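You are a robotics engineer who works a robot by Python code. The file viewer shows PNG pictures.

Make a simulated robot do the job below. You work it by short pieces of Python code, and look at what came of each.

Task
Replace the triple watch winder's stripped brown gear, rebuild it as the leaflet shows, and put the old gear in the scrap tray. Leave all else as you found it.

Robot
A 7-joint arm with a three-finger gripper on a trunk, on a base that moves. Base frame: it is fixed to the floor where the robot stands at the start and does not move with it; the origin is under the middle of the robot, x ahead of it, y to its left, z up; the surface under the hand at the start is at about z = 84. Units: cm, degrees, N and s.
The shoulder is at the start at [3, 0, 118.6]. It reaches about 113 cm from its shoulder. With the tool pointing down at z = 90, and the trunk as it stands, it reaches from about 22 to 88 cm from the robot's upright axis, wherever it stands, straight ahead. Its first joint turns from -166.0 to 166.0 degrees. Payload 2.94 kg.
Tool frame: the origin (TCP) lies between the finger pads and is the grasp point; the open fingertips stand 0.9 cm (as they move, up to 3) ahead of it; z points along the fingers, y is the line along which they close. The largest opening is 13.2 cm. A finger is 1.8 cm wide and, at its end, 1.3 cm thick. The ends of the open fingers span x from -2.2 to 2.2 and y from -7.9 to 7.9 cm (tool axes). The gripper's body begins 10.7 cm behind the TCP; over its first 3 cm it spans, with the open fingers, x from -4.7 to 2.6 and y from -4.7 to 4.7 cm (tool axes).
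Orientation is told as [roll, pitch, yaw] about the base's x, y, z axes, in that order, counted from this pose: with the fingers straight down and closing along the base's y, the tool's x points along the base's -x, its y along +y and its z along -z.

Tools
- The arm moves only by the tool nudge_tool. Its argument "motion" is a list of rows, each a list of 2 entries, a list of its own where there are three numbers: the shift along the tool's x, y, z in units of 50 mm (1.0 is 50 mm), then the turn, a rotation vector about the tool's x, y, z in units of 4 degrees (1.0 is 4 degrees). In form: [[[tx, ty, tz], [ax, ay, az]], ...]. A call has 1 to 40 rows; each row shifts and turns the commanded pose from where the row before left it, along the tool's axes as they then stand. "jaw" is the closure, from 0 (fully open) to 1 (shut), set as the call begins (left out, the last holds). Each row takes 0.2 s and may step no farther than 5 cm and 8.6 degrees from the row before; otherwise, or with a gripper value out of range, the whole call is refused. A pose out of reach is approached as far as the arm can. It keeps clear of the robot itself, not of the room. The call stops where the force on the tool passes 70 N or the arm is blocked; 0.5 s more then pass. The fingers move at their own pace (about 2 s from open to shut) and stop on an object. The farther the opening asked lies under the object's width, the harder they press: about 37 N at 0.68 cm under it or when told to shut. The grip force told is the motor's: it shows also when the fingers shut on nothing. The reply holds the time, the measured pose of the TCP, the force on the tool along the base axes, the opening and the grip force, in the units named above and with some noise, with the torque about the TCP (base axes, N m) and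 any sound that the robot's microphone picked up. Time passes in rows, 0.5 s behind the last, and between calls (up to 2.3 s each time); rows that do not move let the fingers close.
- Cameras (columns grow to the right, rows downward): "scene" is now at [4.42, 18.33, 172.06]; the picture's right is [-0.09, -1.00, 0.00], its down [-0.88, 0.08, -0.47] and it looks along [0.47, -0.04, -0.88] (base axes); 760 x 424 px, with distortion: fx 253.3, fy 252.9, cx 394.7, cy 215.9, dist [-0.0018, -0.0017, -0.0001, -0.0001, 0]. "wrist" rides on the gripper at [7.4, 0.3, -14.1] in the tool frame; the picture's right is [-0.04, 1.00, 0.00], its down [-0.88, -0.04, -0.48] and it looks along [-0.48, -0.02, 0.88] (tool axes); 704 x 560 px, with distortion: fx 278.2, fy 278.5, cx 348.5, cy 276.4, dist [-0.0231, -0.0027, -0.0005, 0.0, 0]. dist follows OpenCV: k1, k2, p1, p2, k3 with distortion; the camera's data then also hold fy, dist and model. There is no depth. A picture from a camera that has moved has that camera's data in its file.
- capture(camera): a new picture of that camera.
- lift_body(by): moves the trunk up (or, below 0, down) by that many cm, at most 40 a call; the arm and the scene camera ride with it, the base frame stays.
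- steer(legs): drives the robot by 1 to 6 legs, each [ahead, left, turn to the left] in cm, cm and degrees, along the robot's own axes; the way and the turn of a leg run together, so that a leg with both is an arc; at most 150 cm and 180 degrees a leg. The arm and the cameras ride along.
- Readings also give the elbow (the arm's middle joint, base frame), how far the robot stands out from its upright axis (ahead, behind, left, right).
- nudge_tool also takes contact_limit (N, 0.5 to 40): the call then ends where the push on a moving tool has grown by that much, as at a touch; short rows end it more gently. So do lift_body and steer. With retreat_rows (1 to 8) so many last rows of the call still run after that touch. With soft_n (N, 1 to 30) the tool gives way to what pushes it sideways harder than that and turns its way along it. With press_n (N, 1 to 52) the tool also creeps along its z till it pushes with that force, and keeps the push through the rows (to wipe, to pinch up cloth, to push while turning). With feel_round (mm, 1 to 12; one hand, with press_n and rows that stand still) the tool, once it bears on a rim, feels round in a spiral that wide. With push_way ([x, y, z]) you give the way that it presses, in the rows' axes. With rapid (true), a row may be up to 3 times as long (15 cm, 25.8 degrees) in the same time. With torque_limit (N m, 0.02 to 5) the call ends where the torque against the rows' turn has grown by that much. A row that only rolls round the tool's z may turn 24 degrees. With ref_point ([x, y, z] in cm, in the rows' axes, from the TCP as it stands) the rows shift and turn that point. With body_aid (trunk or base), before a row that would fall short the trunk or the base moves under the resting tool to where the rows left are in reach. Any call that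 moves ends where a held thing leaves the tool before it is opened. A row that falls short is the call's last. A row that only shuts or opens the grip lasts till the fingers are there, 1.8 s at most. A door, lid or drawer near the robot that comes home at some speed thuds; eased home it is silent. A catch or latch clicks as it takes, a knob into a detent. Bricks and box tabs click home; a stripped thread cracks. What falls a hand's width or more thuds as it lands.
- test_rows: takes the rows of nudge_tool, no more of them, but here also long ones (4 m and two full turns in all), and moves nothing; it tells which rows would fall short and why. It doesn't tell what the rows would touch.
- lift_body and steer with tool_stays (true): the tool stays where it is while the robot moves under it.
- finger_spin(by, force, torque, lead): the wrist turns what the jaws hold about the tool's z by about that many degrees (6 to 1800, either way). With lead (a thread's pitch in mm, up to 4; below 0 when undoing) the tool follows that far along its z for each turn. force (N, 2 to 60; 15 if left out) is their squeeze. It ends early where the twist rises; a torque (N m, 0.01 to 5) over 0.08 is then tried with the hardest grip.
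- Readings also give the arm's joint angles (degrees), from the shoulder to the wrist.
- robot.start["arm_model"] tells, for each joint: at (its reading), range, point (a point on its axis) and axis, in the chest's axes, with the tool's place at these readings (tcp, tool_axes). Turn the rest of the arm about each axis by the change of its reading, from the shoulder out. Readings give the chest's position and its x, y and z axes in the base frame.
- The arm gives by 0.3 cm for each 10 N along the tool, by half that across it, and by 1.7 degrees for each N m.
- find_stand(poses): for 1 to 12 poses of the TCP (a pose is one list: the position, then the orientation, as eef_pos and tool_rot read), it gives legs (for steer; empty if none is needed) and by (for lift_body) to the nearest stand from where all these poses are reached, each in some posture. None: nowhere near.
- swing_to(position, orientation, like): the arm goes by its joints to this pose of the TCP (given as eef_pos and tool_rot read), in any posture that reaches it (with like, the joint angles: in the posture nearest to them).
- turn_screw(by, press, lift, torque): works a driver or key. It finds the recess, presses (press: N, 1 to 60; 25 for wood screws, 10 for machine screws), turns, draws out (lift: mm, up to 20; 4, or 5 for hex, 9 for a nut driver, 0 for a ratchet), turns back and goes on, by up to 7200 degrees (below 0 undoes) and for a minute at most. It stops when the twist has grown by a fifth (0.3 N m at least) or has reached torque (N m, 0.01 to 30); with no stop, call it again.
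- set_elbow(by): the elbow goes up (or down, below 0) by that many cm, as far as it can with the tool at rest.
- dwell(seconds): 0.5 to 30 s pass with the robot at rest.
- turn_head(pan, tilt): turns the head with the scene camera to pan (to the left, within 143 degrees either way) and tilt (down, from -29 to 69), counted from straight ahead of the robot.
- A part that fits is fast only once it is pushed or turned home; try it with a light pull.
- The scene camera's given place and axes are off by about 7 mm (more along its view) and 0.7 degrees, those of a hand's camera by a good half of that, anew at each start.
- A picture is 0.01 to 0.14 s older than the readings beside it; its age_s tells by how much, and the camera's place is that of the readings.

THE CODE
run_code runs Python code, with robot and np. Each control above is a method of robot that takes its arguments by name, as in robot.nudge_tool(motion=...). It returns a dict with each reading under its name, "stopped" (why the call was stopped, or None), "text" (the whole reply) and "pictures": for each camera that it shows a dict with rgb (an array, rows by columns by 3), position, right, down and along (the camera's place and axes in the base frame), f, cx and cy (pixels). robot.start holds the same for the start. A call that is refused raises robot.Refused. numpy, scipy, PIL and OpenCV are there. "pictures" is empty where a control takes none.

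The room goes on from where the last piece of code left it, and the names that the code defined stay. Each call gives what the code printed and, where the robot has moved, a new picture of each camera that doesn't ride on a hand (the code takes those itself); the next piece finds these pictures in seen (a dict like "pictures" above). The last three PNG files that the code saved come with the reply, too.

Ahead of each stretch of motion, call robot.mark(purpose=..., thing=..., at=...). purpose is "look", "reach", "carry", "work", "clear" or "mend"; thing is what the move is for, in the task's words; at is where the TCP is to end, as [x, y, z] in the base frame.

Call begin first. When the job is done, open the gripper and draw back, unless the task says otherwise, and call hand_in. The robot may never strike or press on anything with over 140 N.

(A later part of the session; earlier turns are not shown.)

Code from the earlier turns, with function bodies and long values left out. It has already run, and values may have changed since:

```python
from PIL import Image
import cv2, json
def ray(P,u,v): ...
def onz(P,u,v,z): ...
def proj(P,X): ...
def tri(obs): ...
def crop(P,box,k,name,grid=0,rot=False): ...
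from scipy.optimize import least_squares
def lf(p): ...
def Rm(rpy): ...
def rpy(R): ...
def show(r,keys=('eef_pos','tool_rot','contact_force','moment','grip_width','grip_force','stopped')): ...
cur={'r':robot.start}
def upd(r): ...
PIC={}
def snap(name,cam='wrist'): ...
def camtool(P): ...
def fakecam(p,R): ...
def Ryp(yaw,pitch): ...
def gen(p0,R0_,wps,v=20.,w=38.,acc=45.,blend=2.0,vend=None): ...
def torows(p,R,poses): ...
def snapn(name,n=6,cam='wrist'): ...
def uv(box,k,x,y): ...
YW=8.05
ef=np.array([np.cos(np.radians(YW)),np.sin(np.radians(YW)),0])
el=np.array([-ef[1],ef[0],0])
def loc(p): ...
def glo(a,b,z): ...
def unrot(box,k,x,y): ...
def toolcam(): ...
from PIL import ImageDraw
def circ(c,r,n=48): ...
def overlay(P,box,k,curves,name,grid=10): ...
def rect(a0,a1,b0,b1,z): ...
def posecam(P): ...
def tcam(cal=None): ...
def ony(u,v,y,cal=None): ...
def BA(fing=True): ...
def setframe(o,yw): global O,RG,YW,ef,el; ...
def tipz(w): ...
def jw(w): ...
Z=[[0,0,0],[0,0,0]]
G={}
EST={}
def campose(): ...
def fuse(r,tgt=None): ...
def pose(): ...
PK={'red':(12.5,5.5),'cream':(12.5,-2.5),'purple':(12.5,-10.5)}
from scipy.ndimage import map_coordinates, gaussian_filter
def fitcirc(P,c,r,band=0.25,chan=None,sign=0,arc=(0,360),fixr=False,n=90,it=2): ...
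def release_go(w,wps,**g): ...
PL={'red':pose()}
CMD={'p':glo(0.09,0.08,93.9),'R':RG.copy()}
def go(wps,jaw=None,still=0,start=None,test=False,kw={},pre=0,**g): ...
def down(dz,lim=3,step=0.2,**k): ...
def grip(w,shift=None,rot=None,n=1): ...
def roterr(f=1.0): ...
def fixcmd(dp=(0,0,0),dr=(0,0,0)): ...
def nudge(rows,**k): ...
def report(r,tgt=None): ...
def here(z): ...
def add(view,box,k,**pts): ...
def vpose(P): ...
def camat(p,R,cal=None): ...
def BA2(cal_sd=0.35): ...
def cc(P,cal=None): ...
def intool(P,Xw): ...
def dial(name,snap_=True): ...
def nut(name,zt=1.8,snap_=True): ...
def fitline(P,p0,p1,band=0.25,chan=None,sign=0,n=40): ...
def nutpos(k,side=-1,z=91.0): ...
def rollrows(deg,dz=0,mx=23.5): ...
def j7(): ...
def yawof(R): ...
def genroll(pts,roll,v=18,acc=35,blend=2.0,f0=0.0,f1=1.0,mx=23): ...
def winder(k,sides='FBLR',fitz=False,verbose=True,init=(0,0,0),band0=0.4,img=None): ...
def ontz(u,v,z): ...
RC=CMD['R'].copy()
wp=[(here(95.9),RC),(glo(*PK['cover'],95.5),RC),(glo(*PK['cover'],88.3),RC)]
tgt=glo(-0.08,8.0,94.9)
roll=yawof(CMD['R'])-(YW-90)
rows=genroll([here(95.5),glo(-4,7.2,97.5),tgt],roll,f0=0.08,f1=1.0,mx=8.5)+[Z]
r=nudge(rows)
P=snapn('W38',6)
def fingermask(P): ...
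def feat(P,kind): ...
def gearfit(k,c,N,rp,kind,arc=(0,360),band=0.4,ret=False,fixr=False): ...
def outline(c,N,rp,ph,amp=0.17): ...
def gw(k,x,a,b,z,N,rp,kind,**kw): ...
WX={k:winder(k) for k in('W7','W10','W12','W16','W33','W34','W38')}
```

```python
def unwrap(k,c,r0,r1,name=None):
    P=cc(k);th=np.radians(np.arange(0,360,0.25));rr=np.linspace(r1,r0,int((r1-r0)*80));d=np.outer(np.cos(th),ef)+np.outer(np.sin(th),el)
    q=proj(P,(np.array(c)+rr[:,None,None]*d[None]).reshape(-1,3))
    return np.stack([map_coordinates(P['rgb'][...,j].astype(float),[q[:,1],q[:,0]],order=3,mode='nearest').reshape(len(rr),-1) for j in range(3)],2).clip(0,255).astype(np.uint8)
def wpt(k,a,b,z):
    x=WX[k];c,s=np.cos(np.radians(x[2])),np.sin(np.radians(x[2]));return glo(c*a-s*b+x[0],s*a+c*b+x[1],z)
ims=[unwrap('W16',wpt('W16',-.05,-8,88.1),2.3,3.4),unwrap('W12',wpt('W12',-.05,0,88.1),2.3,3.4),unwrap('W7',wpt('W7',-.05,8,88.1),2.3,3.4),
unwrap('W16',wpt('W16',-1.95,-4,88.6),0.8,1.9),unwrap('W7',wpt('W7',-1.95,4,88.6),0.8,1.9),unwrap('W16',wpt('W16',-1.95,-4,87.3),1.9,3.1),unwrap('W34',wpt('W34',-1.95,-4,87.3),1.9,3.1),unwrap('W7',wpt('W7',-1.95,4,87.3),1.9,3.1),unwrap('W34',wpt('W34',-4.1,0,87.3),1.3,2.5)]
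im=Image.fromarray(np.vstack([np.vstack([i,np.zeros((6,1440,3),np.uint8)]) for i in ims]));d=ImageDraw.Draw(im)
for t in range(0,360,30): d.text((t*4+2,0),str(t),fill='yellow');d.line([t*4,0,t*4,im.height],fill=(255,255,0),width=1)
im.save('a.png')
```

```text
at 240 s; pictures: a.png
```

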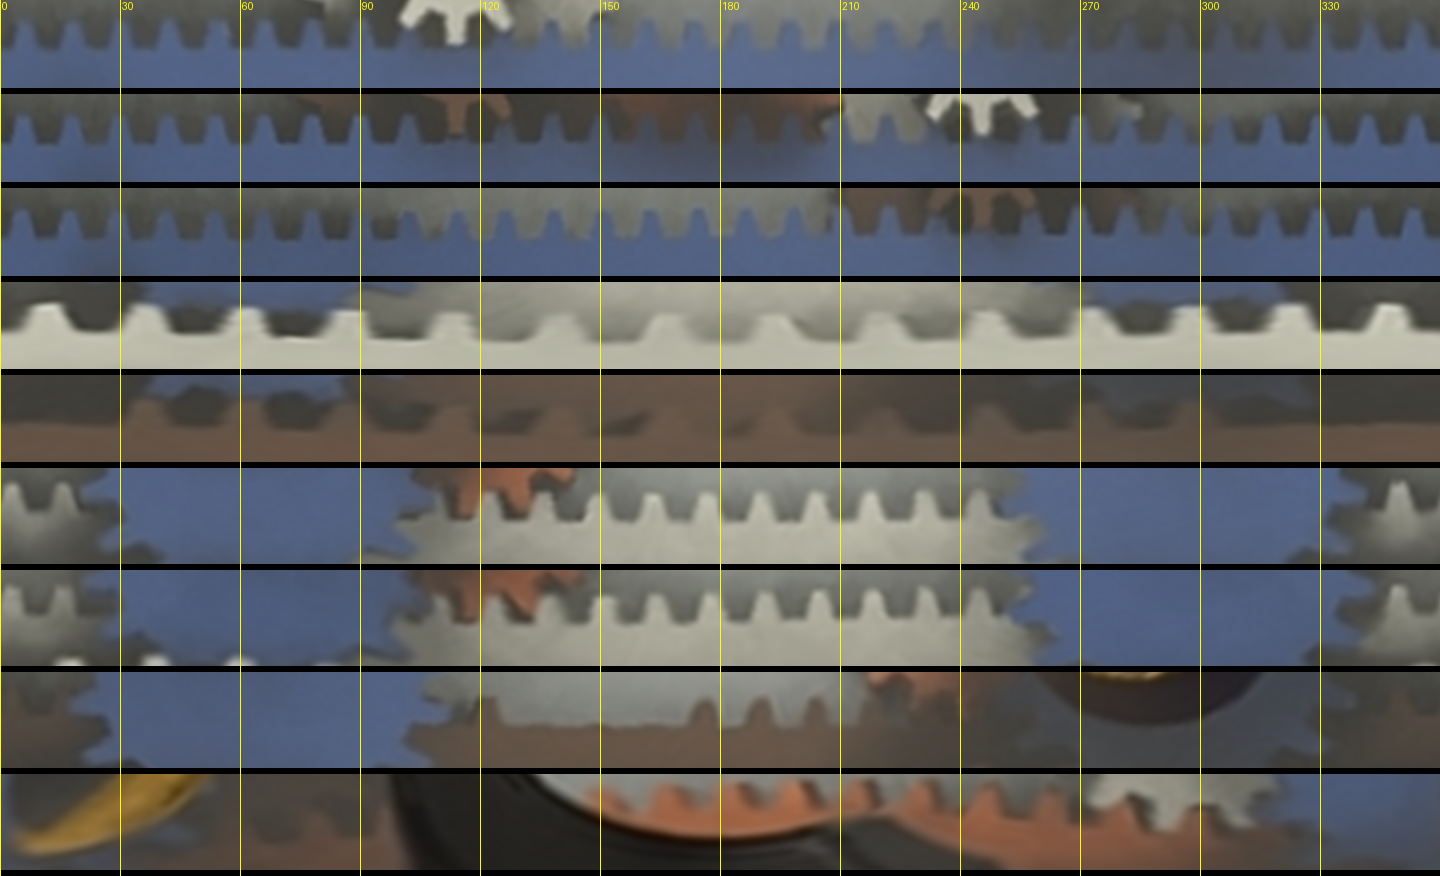

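```python
r=go([CMD['p']-0.08*ef-0.07*el+[0,0,91.55-CMD['p'][2]]],v=6,kw=dict(contact_limit=4))
r=down(0.5,lim=2.5,step=0.125)
def blue(name,zt,snap_=True,draw=True,arc=(0,360)):
    P=snapn(name,4) if snap_ else PIC[name];p,R=vpose(P)
    c,rp,ph,am,fr=gearfit(name,p+R@np.array([0,0.08,zt]),30,2.9,'blue',arc=arc);t=intool(P,c)
    print(name,'blue in tool',t.round(3),'r',round(rp,3),'ph',round(ph,2),'amp',round(am,2),'vis',round(fr,2))
    if draw: overlay(cc(P),(270,160,440,330),7,[outline(c,30,rp,ph),circ(c+[0,0,1.05],0.8),[c+[0,0,3.15]]],'a.png')
    return t,c
t,c=blue('W39',EST['p'][2]-87.95);WX['W39']=winder('W39')
```

```text
t 241.9 loc [-0.18  7.84 91.69] rpy [  0.02  -0.04 -81.55] F [-0.4, 0.4, 0.6] M [-0.01, -0.02, -0.01] w 2.98 g 0.1
      meas-cmd [-0.02 -0.09  0.14] [-0.03 -0.02 -0.03]
t 243.1 loc [-0.21  8.   91.1 ] rpy [  0.07  -0.1  -81.52] F [-0.7, -0.2, 0.0] M [0.01, 0.01, 0.03] w 2.98 g 0.0
      meas-cmd [-0.05  0.07  0.05] [-0.08 -0.08  0.  ]
W39 blue in tool [-0.061  0.146  3.151] r 2.978 ph 5.9 amp 0.15 vis 0.36
W39 winder [ 0.016 -0.08   0.037  0.   ] {'F': 71, 'B': 62, 'L': 48, 'R': 5} res 0.012
at 243 s; pictures: scene, a.png
```

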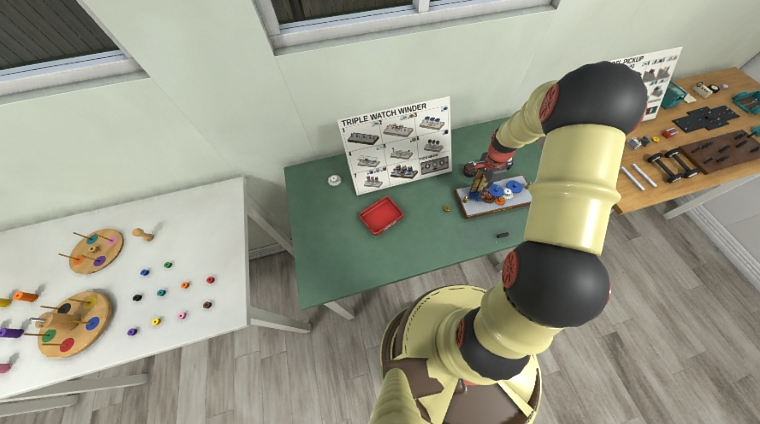

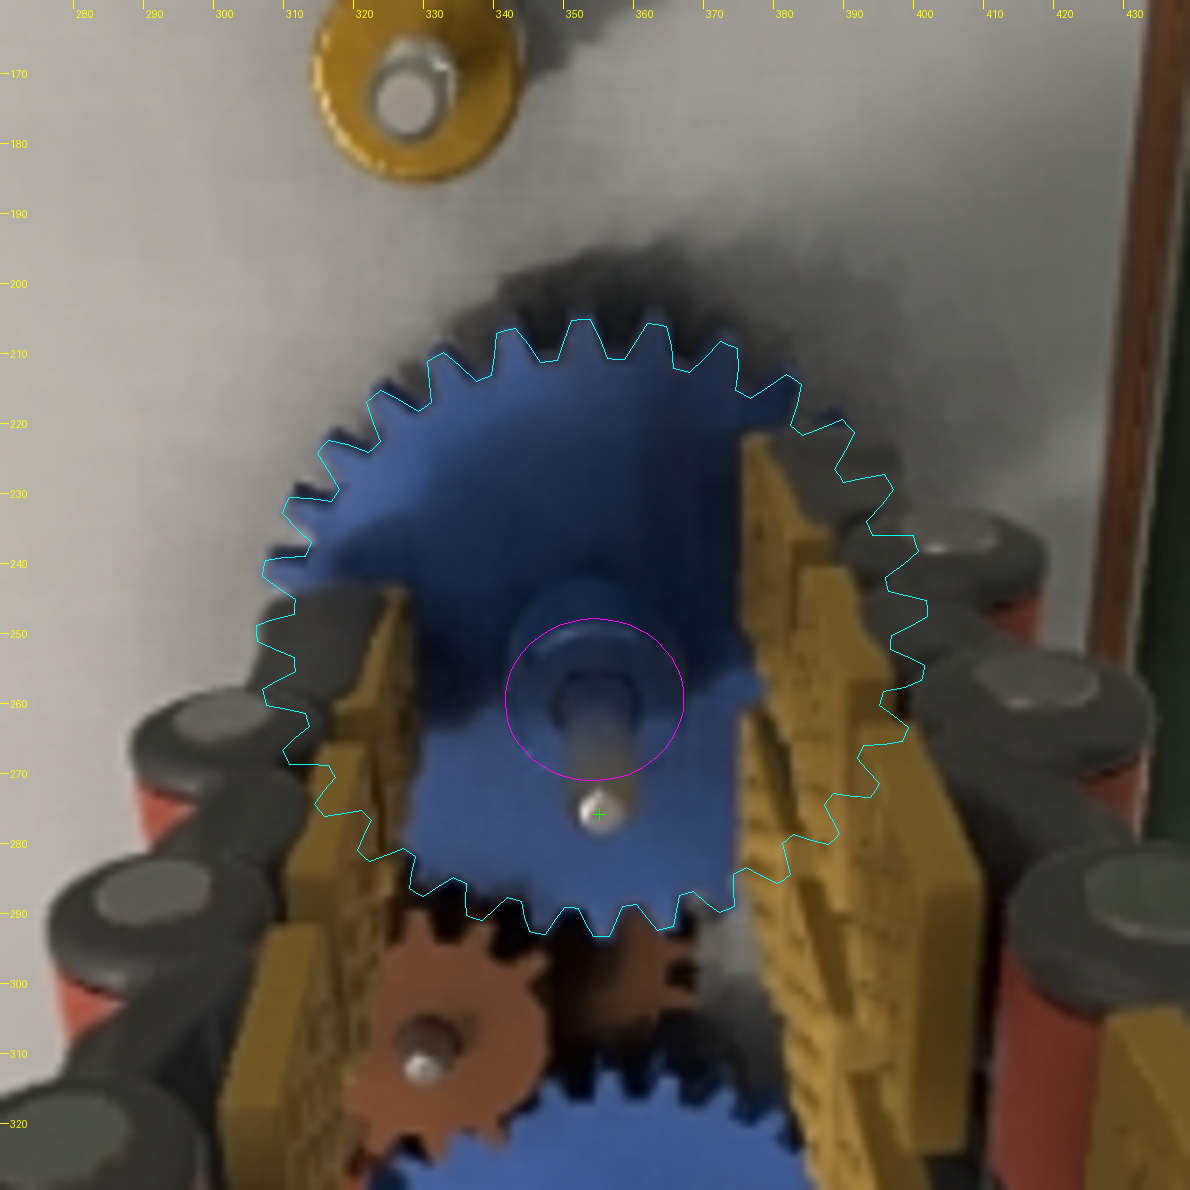

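```python
r=grip(0.85,[-0.03,0.02,0.12],n=1)
t,c=blue('W40',3.03);WX['W40']=winder('W40');G['blueL']=(CMD['p'].copy(),pose())
robot.mark(purpose='work',thing='left blue wheel',at=here(95.4).tolist())
r=down(-4.4,lim=8,step=0.45)
t,c=blue('W41',3.03);WX['W41']=winder('W41')
```

```text
t 244.3 loc [-0.18  7.86 91.05] rpy [ -0.07   0.03 -81.58] F [-0.3, 0.4, 0.2] M [-0.01, -0.01, -0.03] w 1.44 g 26.9
      meas-cmd [-0.04 -0.04  0.12] [ 0.02  0.08 -0.06]
W40 blue in tool [0.059 0.105 3.03 ] r 2.987 ph -5.26 amp 0.15 vis 0.37
W40 winder [-0.072 -0.103 -0.031  0.   ] {'F': 73, 'B': 53, 'L': 48, 'R': 6} res 0.011
t 246.7 loc [-0.31  7.99 95.36] rpy [ -0.07   0.06 -81.55] F [-0.3, -0.7, -0.1] M [0.01, -0.03, 0.0] w 1.44 g 22.1
      meas-cmd [-0.17  0.09  0.03] [ 0.05  0.08 -0.03]
W41 blue in tool [-0.075  0.149  3.03 ] r 3.115 ph -5.25 amp 0.1 vis 0.31
W41 winder [-0.107 -0.118 -0.045  0.   ] {'F': 64, 'B': 38, 'L': 48, 'R': 7} res 0.017
at 247 s; pictures: scene, a.png
```

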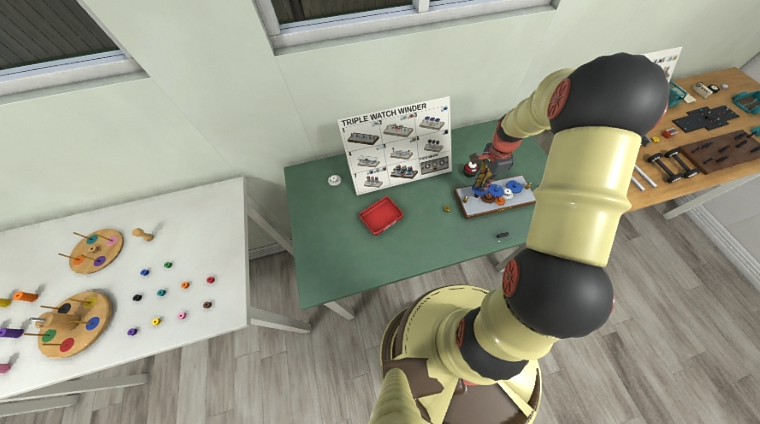

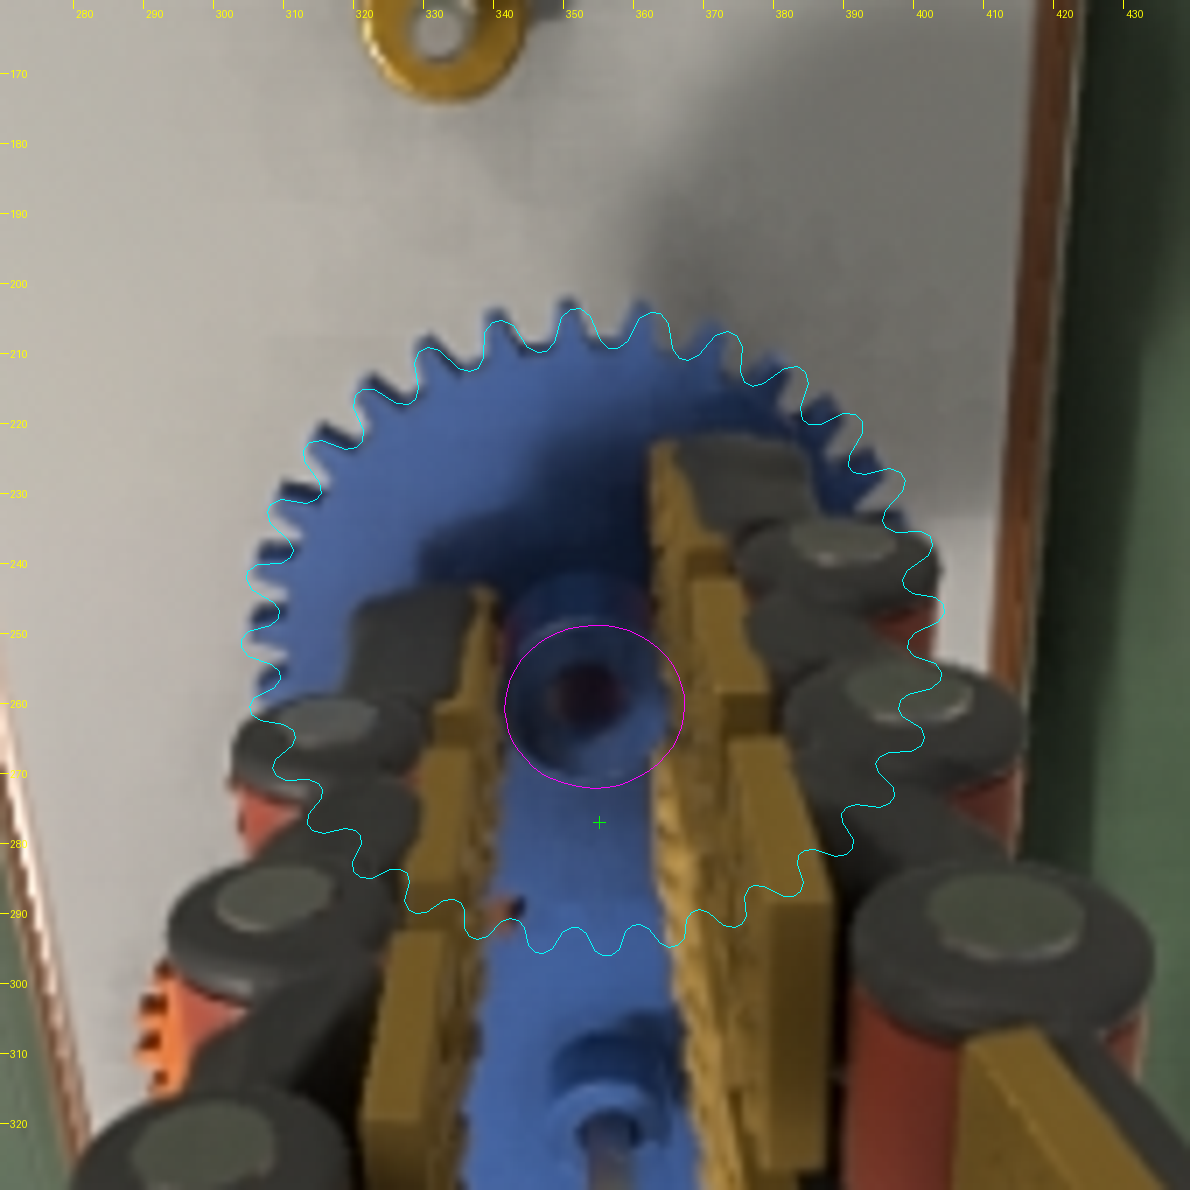

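```python
PK['blueL']=(6.5,20.8)
robot.mark(purpose='carry',thing='left blue wheel',at=glo(*PK['blueL'],87.7).tolist())
r=go([here(95.9),glo(*PK['blueL'],95.6),glo(*PK['blueL'],88.35)],v=15,acc=35,blend=1.5)
r=down(1.2,lim=2.5,step=0.15)
PL['blueL']=(CMD['p'].copy(),CMD['R'].copy(),pose())
t,c=blue('W42',3.03)
```

```text
t 249.9 loc [ 6.48 20.66 88.36] rpy [ -0.1    0.04 -81.59] F [-0.3, -0.2, 0.0] M [-0.01, -0.04, 0.03] w 1.44 g 22.7
      meas-cmd [-0.02 -0.14  0.01] [ 0.02  0.11 -0.07]
t 251.8 loc [ 6.47 20.65 87.78] rpy [ -0.09  -0.   -81.57] F [0.0, -0.1, 0.4] M [0.03, 0.0, -0.01] w 1.44 g 22.3
    stopped in row 7: the force on the tool changed by as much as was asked; the commanded pose now lies on the row's line, as far along as the tool got
      meas-cmd [-0.03 -0.15  0.  ] [-0.01  0.09 -0.05]
W42 blue in tool [0.083 0.098 3.03 ] r 2.986 ph -5.02 amp 0.15 vis 0.37
at 252 s; pictures: scene, a.png
```

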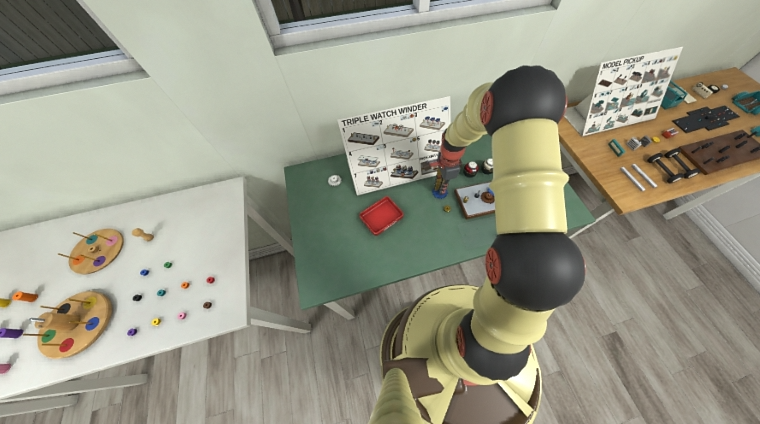

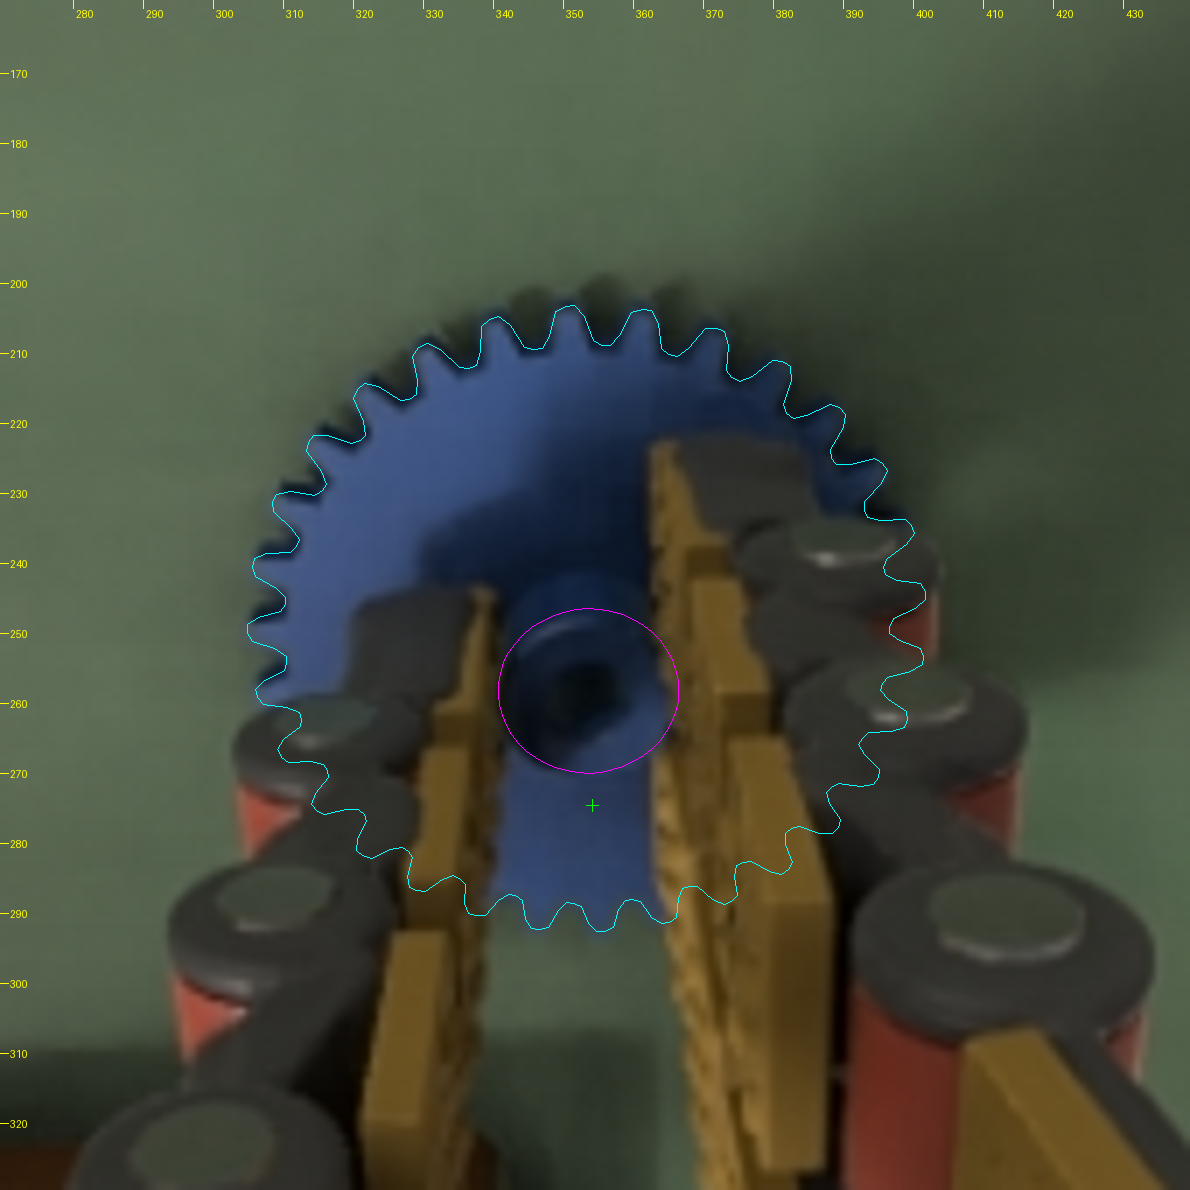

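```python
robot.mark(purpose='clear',thing='left blue wheel',at=here(92).tolist())
r=grip(2.8,[0,0,-0.15])
setframe(glo(-0.05,-0.08,0)[:2],YW);RN=Ryp(YW+90,0)
tgt=glo(-0.13,0.0,92.2)
robot.mark(purpose='reach',thing='middle blue wheel',at=glo(-0.13,0,91.0).tolist())
r=go([here(96),glo(-0.13,0,97.5),tgt],v=18,acc=35,still=1)
t,c=blue('W43',EST['p'][2]-87.95);WX['W43']=winder('W43')
crop(PIC['W43'],(220,40,480,380),4,'b.png',10)
```

```text
t 252.7 loc [ 6.6  20.62 87.81] rpy [ -0.1   -0.01 -81.6 ] F [0.8, 0.1, -0.1] M [0.03, -0.01, -0.01] w 2.82 g 0.0
      meas-cmd [ 0.1  -0.18 -0.12] [-0.02  0.1  -0.08]
t 256.6 loc [-0.22  0.17 92.11] rpy [ -0.19   0.07 -81.59] F [0.6, 0.8, -0.5] M [-0.01, -0.03, 0.02] w 2.82 g 0.1
      meas-cmd [-0.09  0.17 -0.09] [ 0.04  0.2  -0.07]
W43 blue in tool [-0.126  0.247  4.157] r 2.989 ph -5.9 amp 0.12 vis 0.4
W43 winder [ 0.063 -0.007 -0.05   0.   ] {'F': 80, 'B': 58, 'L': 0, 'R': 24} res 0.009
at 257 s; pictures: scene, a.png, b.png
```

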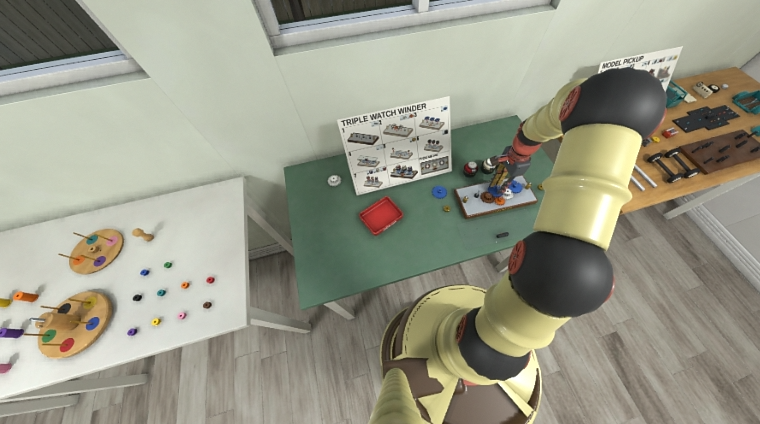

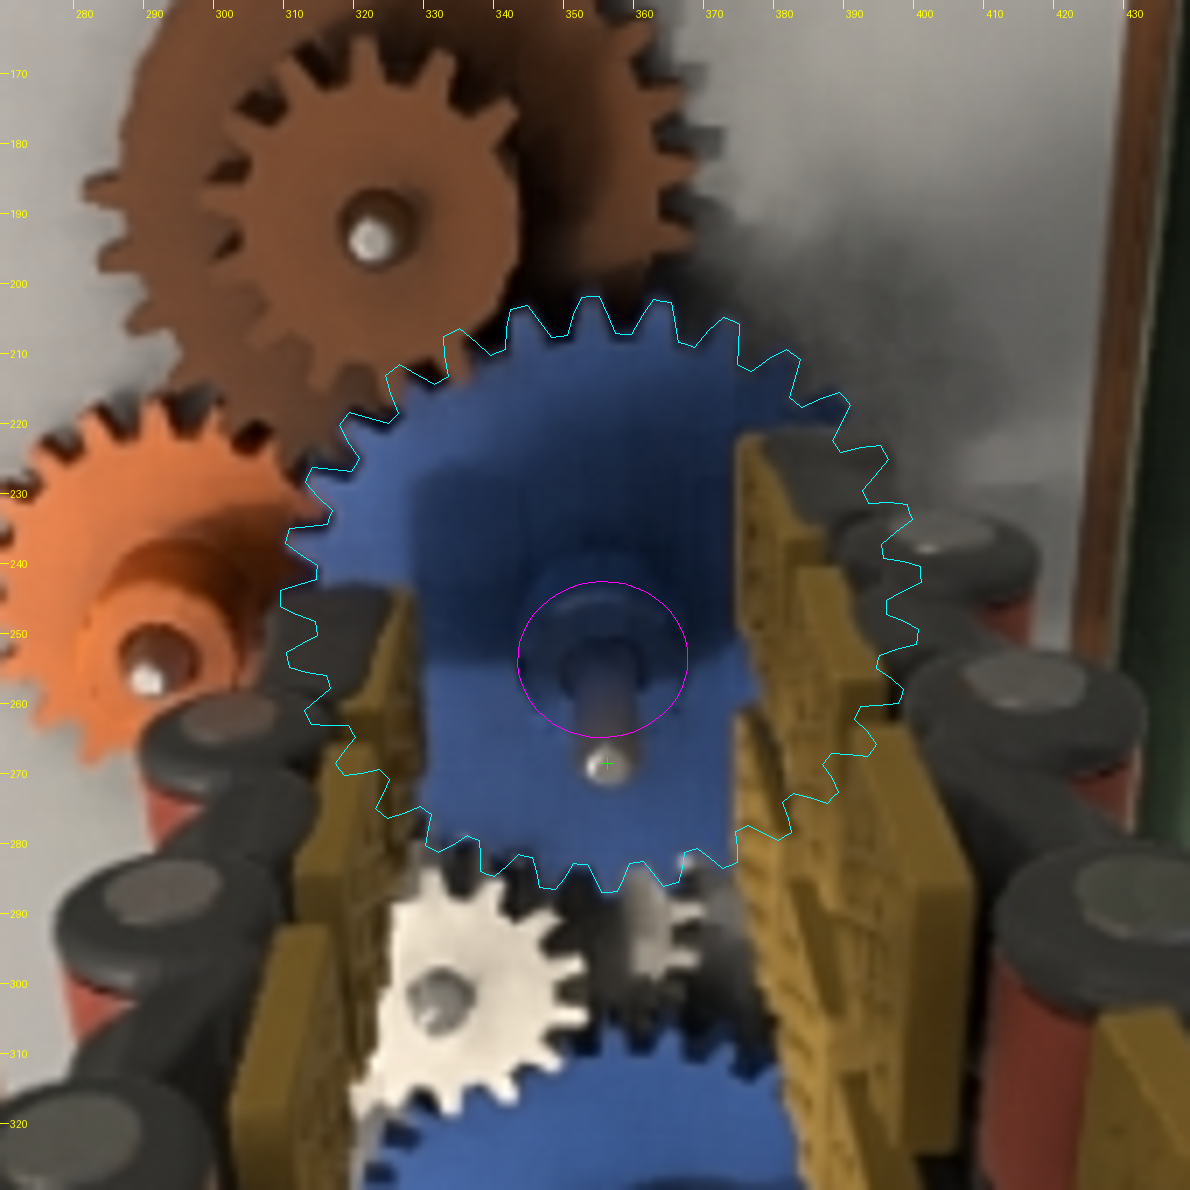

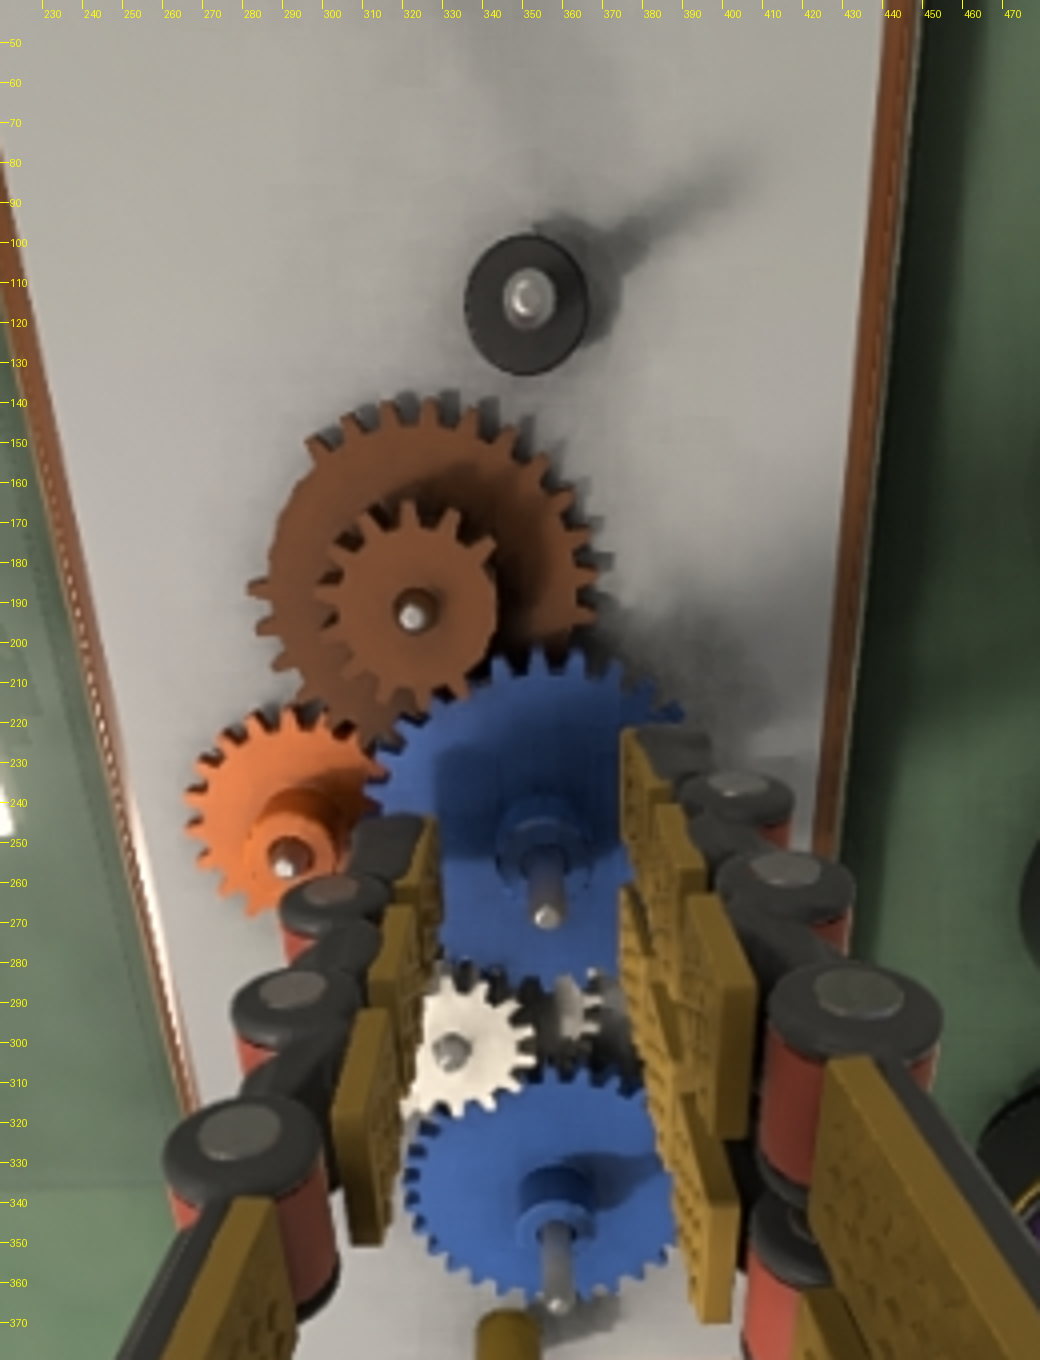

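```python
r=go([CMD['p']+0.11*ef-0.08*el+[0,0,91.1-CMD['p'][2]]],v=1.5,kw=dict(contact_limit=3))
t,c=blue('W44',EST['p'][2]-87.95)
assert abs(t[0])<0.25 and abs(t[1]-0.1)<0.25 and EST['p'][2]<91.35
r=grip(0.85,[0.7*(t[0]-0.02),0.7*(t[1]-0.1),0.12 if r['stopped'] is None else 0],n=1)
t,c=blue('W45',3.03);WX['W45']=winder('W45');G['blueM']=(CMD['p'].copy(),pose())
robot.mark(purpose='work',thing='middle blue wheel',at=here(95.4).tolist())
r=down(-4.4,lim=8,step=0.45)
t,c=blue('W46',3.03,arc=(0,180));WX['W46']=winder('W46')
```

```text
t 257.8 loc [-0.26 -0.09 91.07] rpy [ -0.13   0.1  -81.59] F [0.3, 0.6, 0.5] M [-0.01, -0.02, 0.01] w 2.82 g 0.0
      meas-cmd [-0.24 -0.01 -0.03] [ 0.08  0.14 -0.07]
W44 blue in tool [0.057 0.218 3.118] r 2.985 ph -5.88 amp 0.13 vis 0.4
t 259.1 loc [-0.14  0.01 90.99] rpy [ -0.     0.23 -81.53] F [0.4, -0.1, 0.7] M [0.0, 0.05, 0.0] w 1.42 g 27.2
      meas-cmd [-0.2   0.07  0.01] [ 0.22  0.04 -0.01]
W45 blue in tool [-0.094  0.061  3.03 ] r 2.992 ph 5.0 amp 0.13 vis 0.33
W45 winder [ 0.002 -0.017  0.06   0.   ] {'F': 91, 'B': 64, 'L': 0, 'R': 20} res 0.011
t 261.5 loc [-0.11 -0.15 95.32] rpy [ -0.03   0.19 -81.54] F [1.2, 0.5, 0.5] M [0.01, -0.04, -0.02] w 1.42 g 22.1
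      meas-cmd [-0.17 -0.1  -0.06] [ 0.18  0.05 -0.02]
W46 blue in tool [-0.084  0.085  3.03 ] r 3.032 ph 4.72 amp 0.16 vis 0.45
W46 winder [-0.016 -0.061 -0.023  0.   ] {'F': 97, 'B': 68, 'L': 0, 'R': 13} res 0.018
at 261 s; pictures: scene, a.png
```

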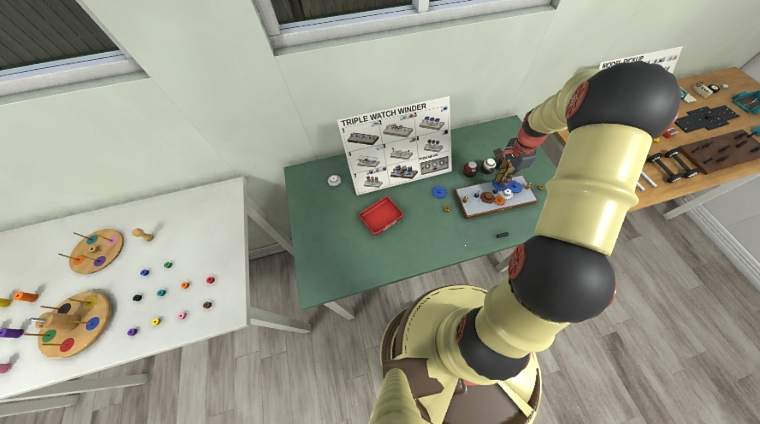

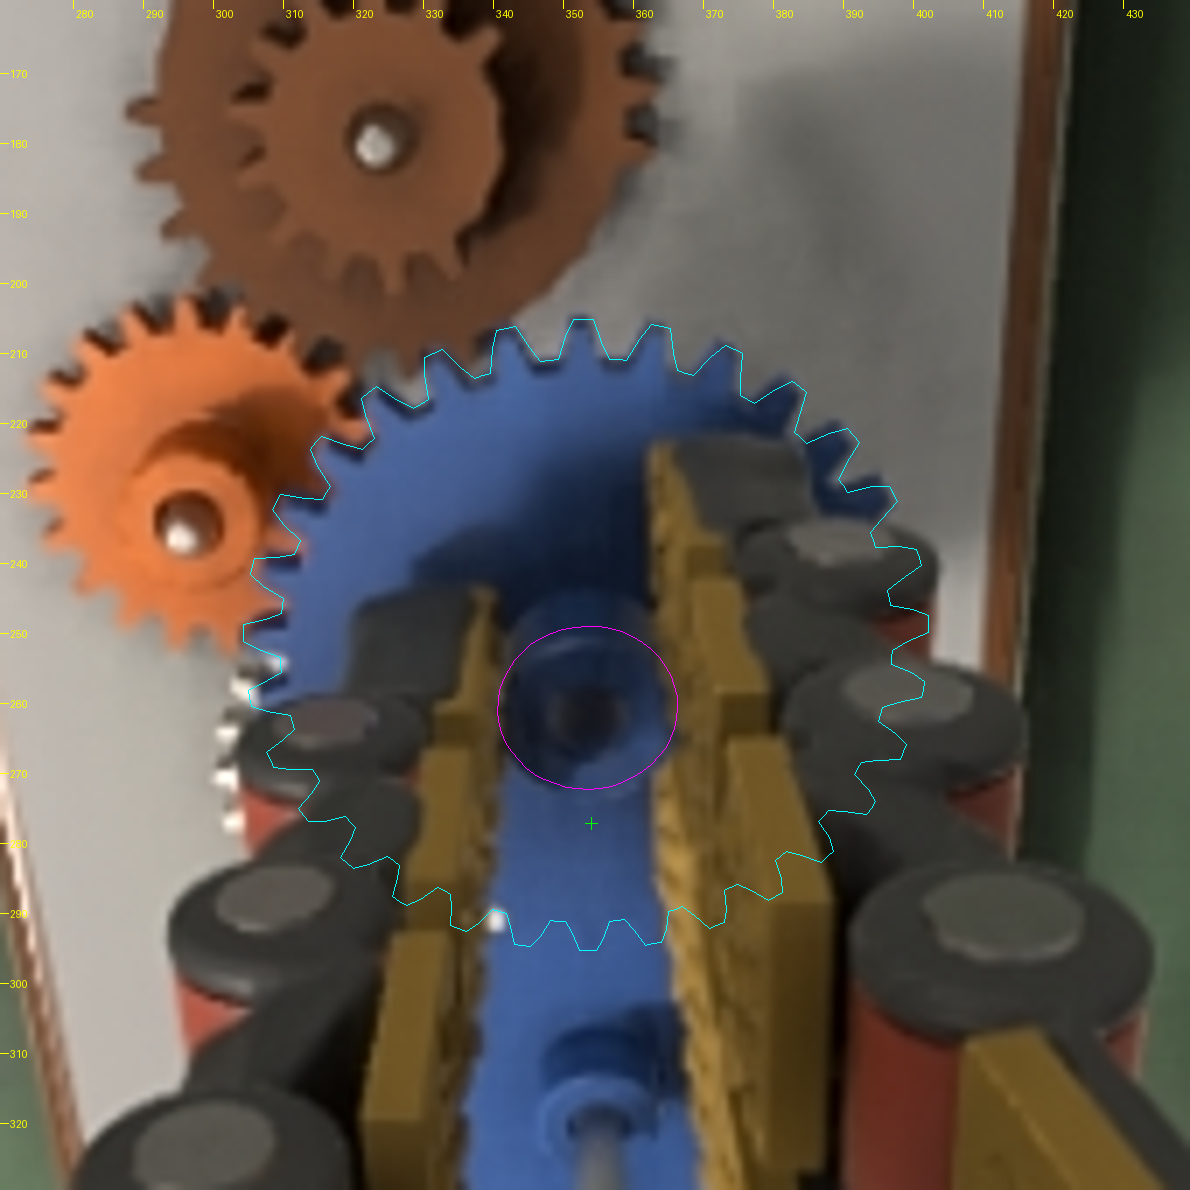

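```python
fixcmd((-0.08,0,0),(0.12,0.08,0))
PK['blueM']=(2.0,28.0)
robot.mark(purpose='carry',thing='middle blue wheel',at=glo(*PK['blueM'],87.7).tolist())
r=go([here(96.2),glo(*PK['blueM'],95.8),glo(*PK['blueM'],88.3)],v=18,acc=35,blend=1.5)
r=down(1.1,lim=2.5,step=0.15)
PL['blueM']=(CMD['p'].copy(),CMD['R'].copy(),pose())
t,c=blue('W47',3.03)
Image.fromarray(PIC['W47']['rgb']).resize((1056,840),Image.BICUBIC).save('c.png')
assert r['stopped'] is not None
robot.mark(purpose='clear',thing='middle blue wheel',at=here(92).tolist())
r=grip(4.3,[0,0,-0.2])
tgt=glo(-2.05,4.0,92.4)
robot.mark(purpose='reach',thing='stripped brown gear',at=glo(-2.05,4,90.5).tolist())
r=go([here(96),glo(-2.05,4,97.5),tgt],v=18,acc=35,still=1)
P=snapn('W48',5);WX['W48']=winder('W48')
cv=[outline(wpt('W48',-2.0,4,88.6),14,1.33,12.86),outline(wpt('W48',-2.0,4,87.3),27,2.58,3),[wpt('W48',-2.0,4,89.0)],[wpt('W48',-.05,8.01,91.1)],[wpt('W48',-.05,0,91.1)]]
overlay(cc(P),(260,130,460,350),6,cv,'b.png')
```

```text
t 265.2 loc [ 2.   27.93 88.21] rpy [  0.07  -0.03 -81.58] F [-0.6, -0.3, 0.7] M [0.01, -0.02, -0.01] w 1.42 g 21.6
      meas-cmd [ 0.   -0.07 -0.09] [-0.02 -0.07 -0.06]
t 267.0 loc [ 2.04 28.08 87.67] rpy [ -0.     0.02 -81.6 ] F [0.4, 0.6, -0.7] M [0.0, 0.0, 0.0] w 1.42 g 22.6
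    stopped in row 7: the force on the tool changed by as much as was asked; the commanded pose now lies on the row's line, as far along as the tool got
      meas-cmd [0.04 0.08 0.  ] [ 0.02  0.01 -0.08]
W47 blue in tool [-0.102  0.099  3.03 ] r 3.011 ph 5.11 amp 0.15 vis 0.33
t 268.1 loc [ 2.08 28.17 87.72] rpy [ -0.05  -0.07 -81.59] F [-0.2, -1.7, -0.1] M [0.01, -0.02, -0.01] w 4.23 g 0.1
      meas-cmd [ 0.08  0.17 -0.14] [-0.08  0.04 -0.07]
t 272.0 loc [-2.    4.05 92.15] rpy [ -0.1    0.02 -81.57] F [0.2, -0.1, -0.5] M [-0.01, 0.03, -0.01] w 4.23 g 0.0
      meas-cmd [ 0.05  0.05 -0.25] [ 0.    0.1  -0.05]
W48 winder [ 0.02  -0.042  0.032  0.   ] {'F': 80, 'B': 61, 'L': 41, 'R': 25} res 0.016
at 272 s; pictures: scene, a.png, c.png, b.png
```

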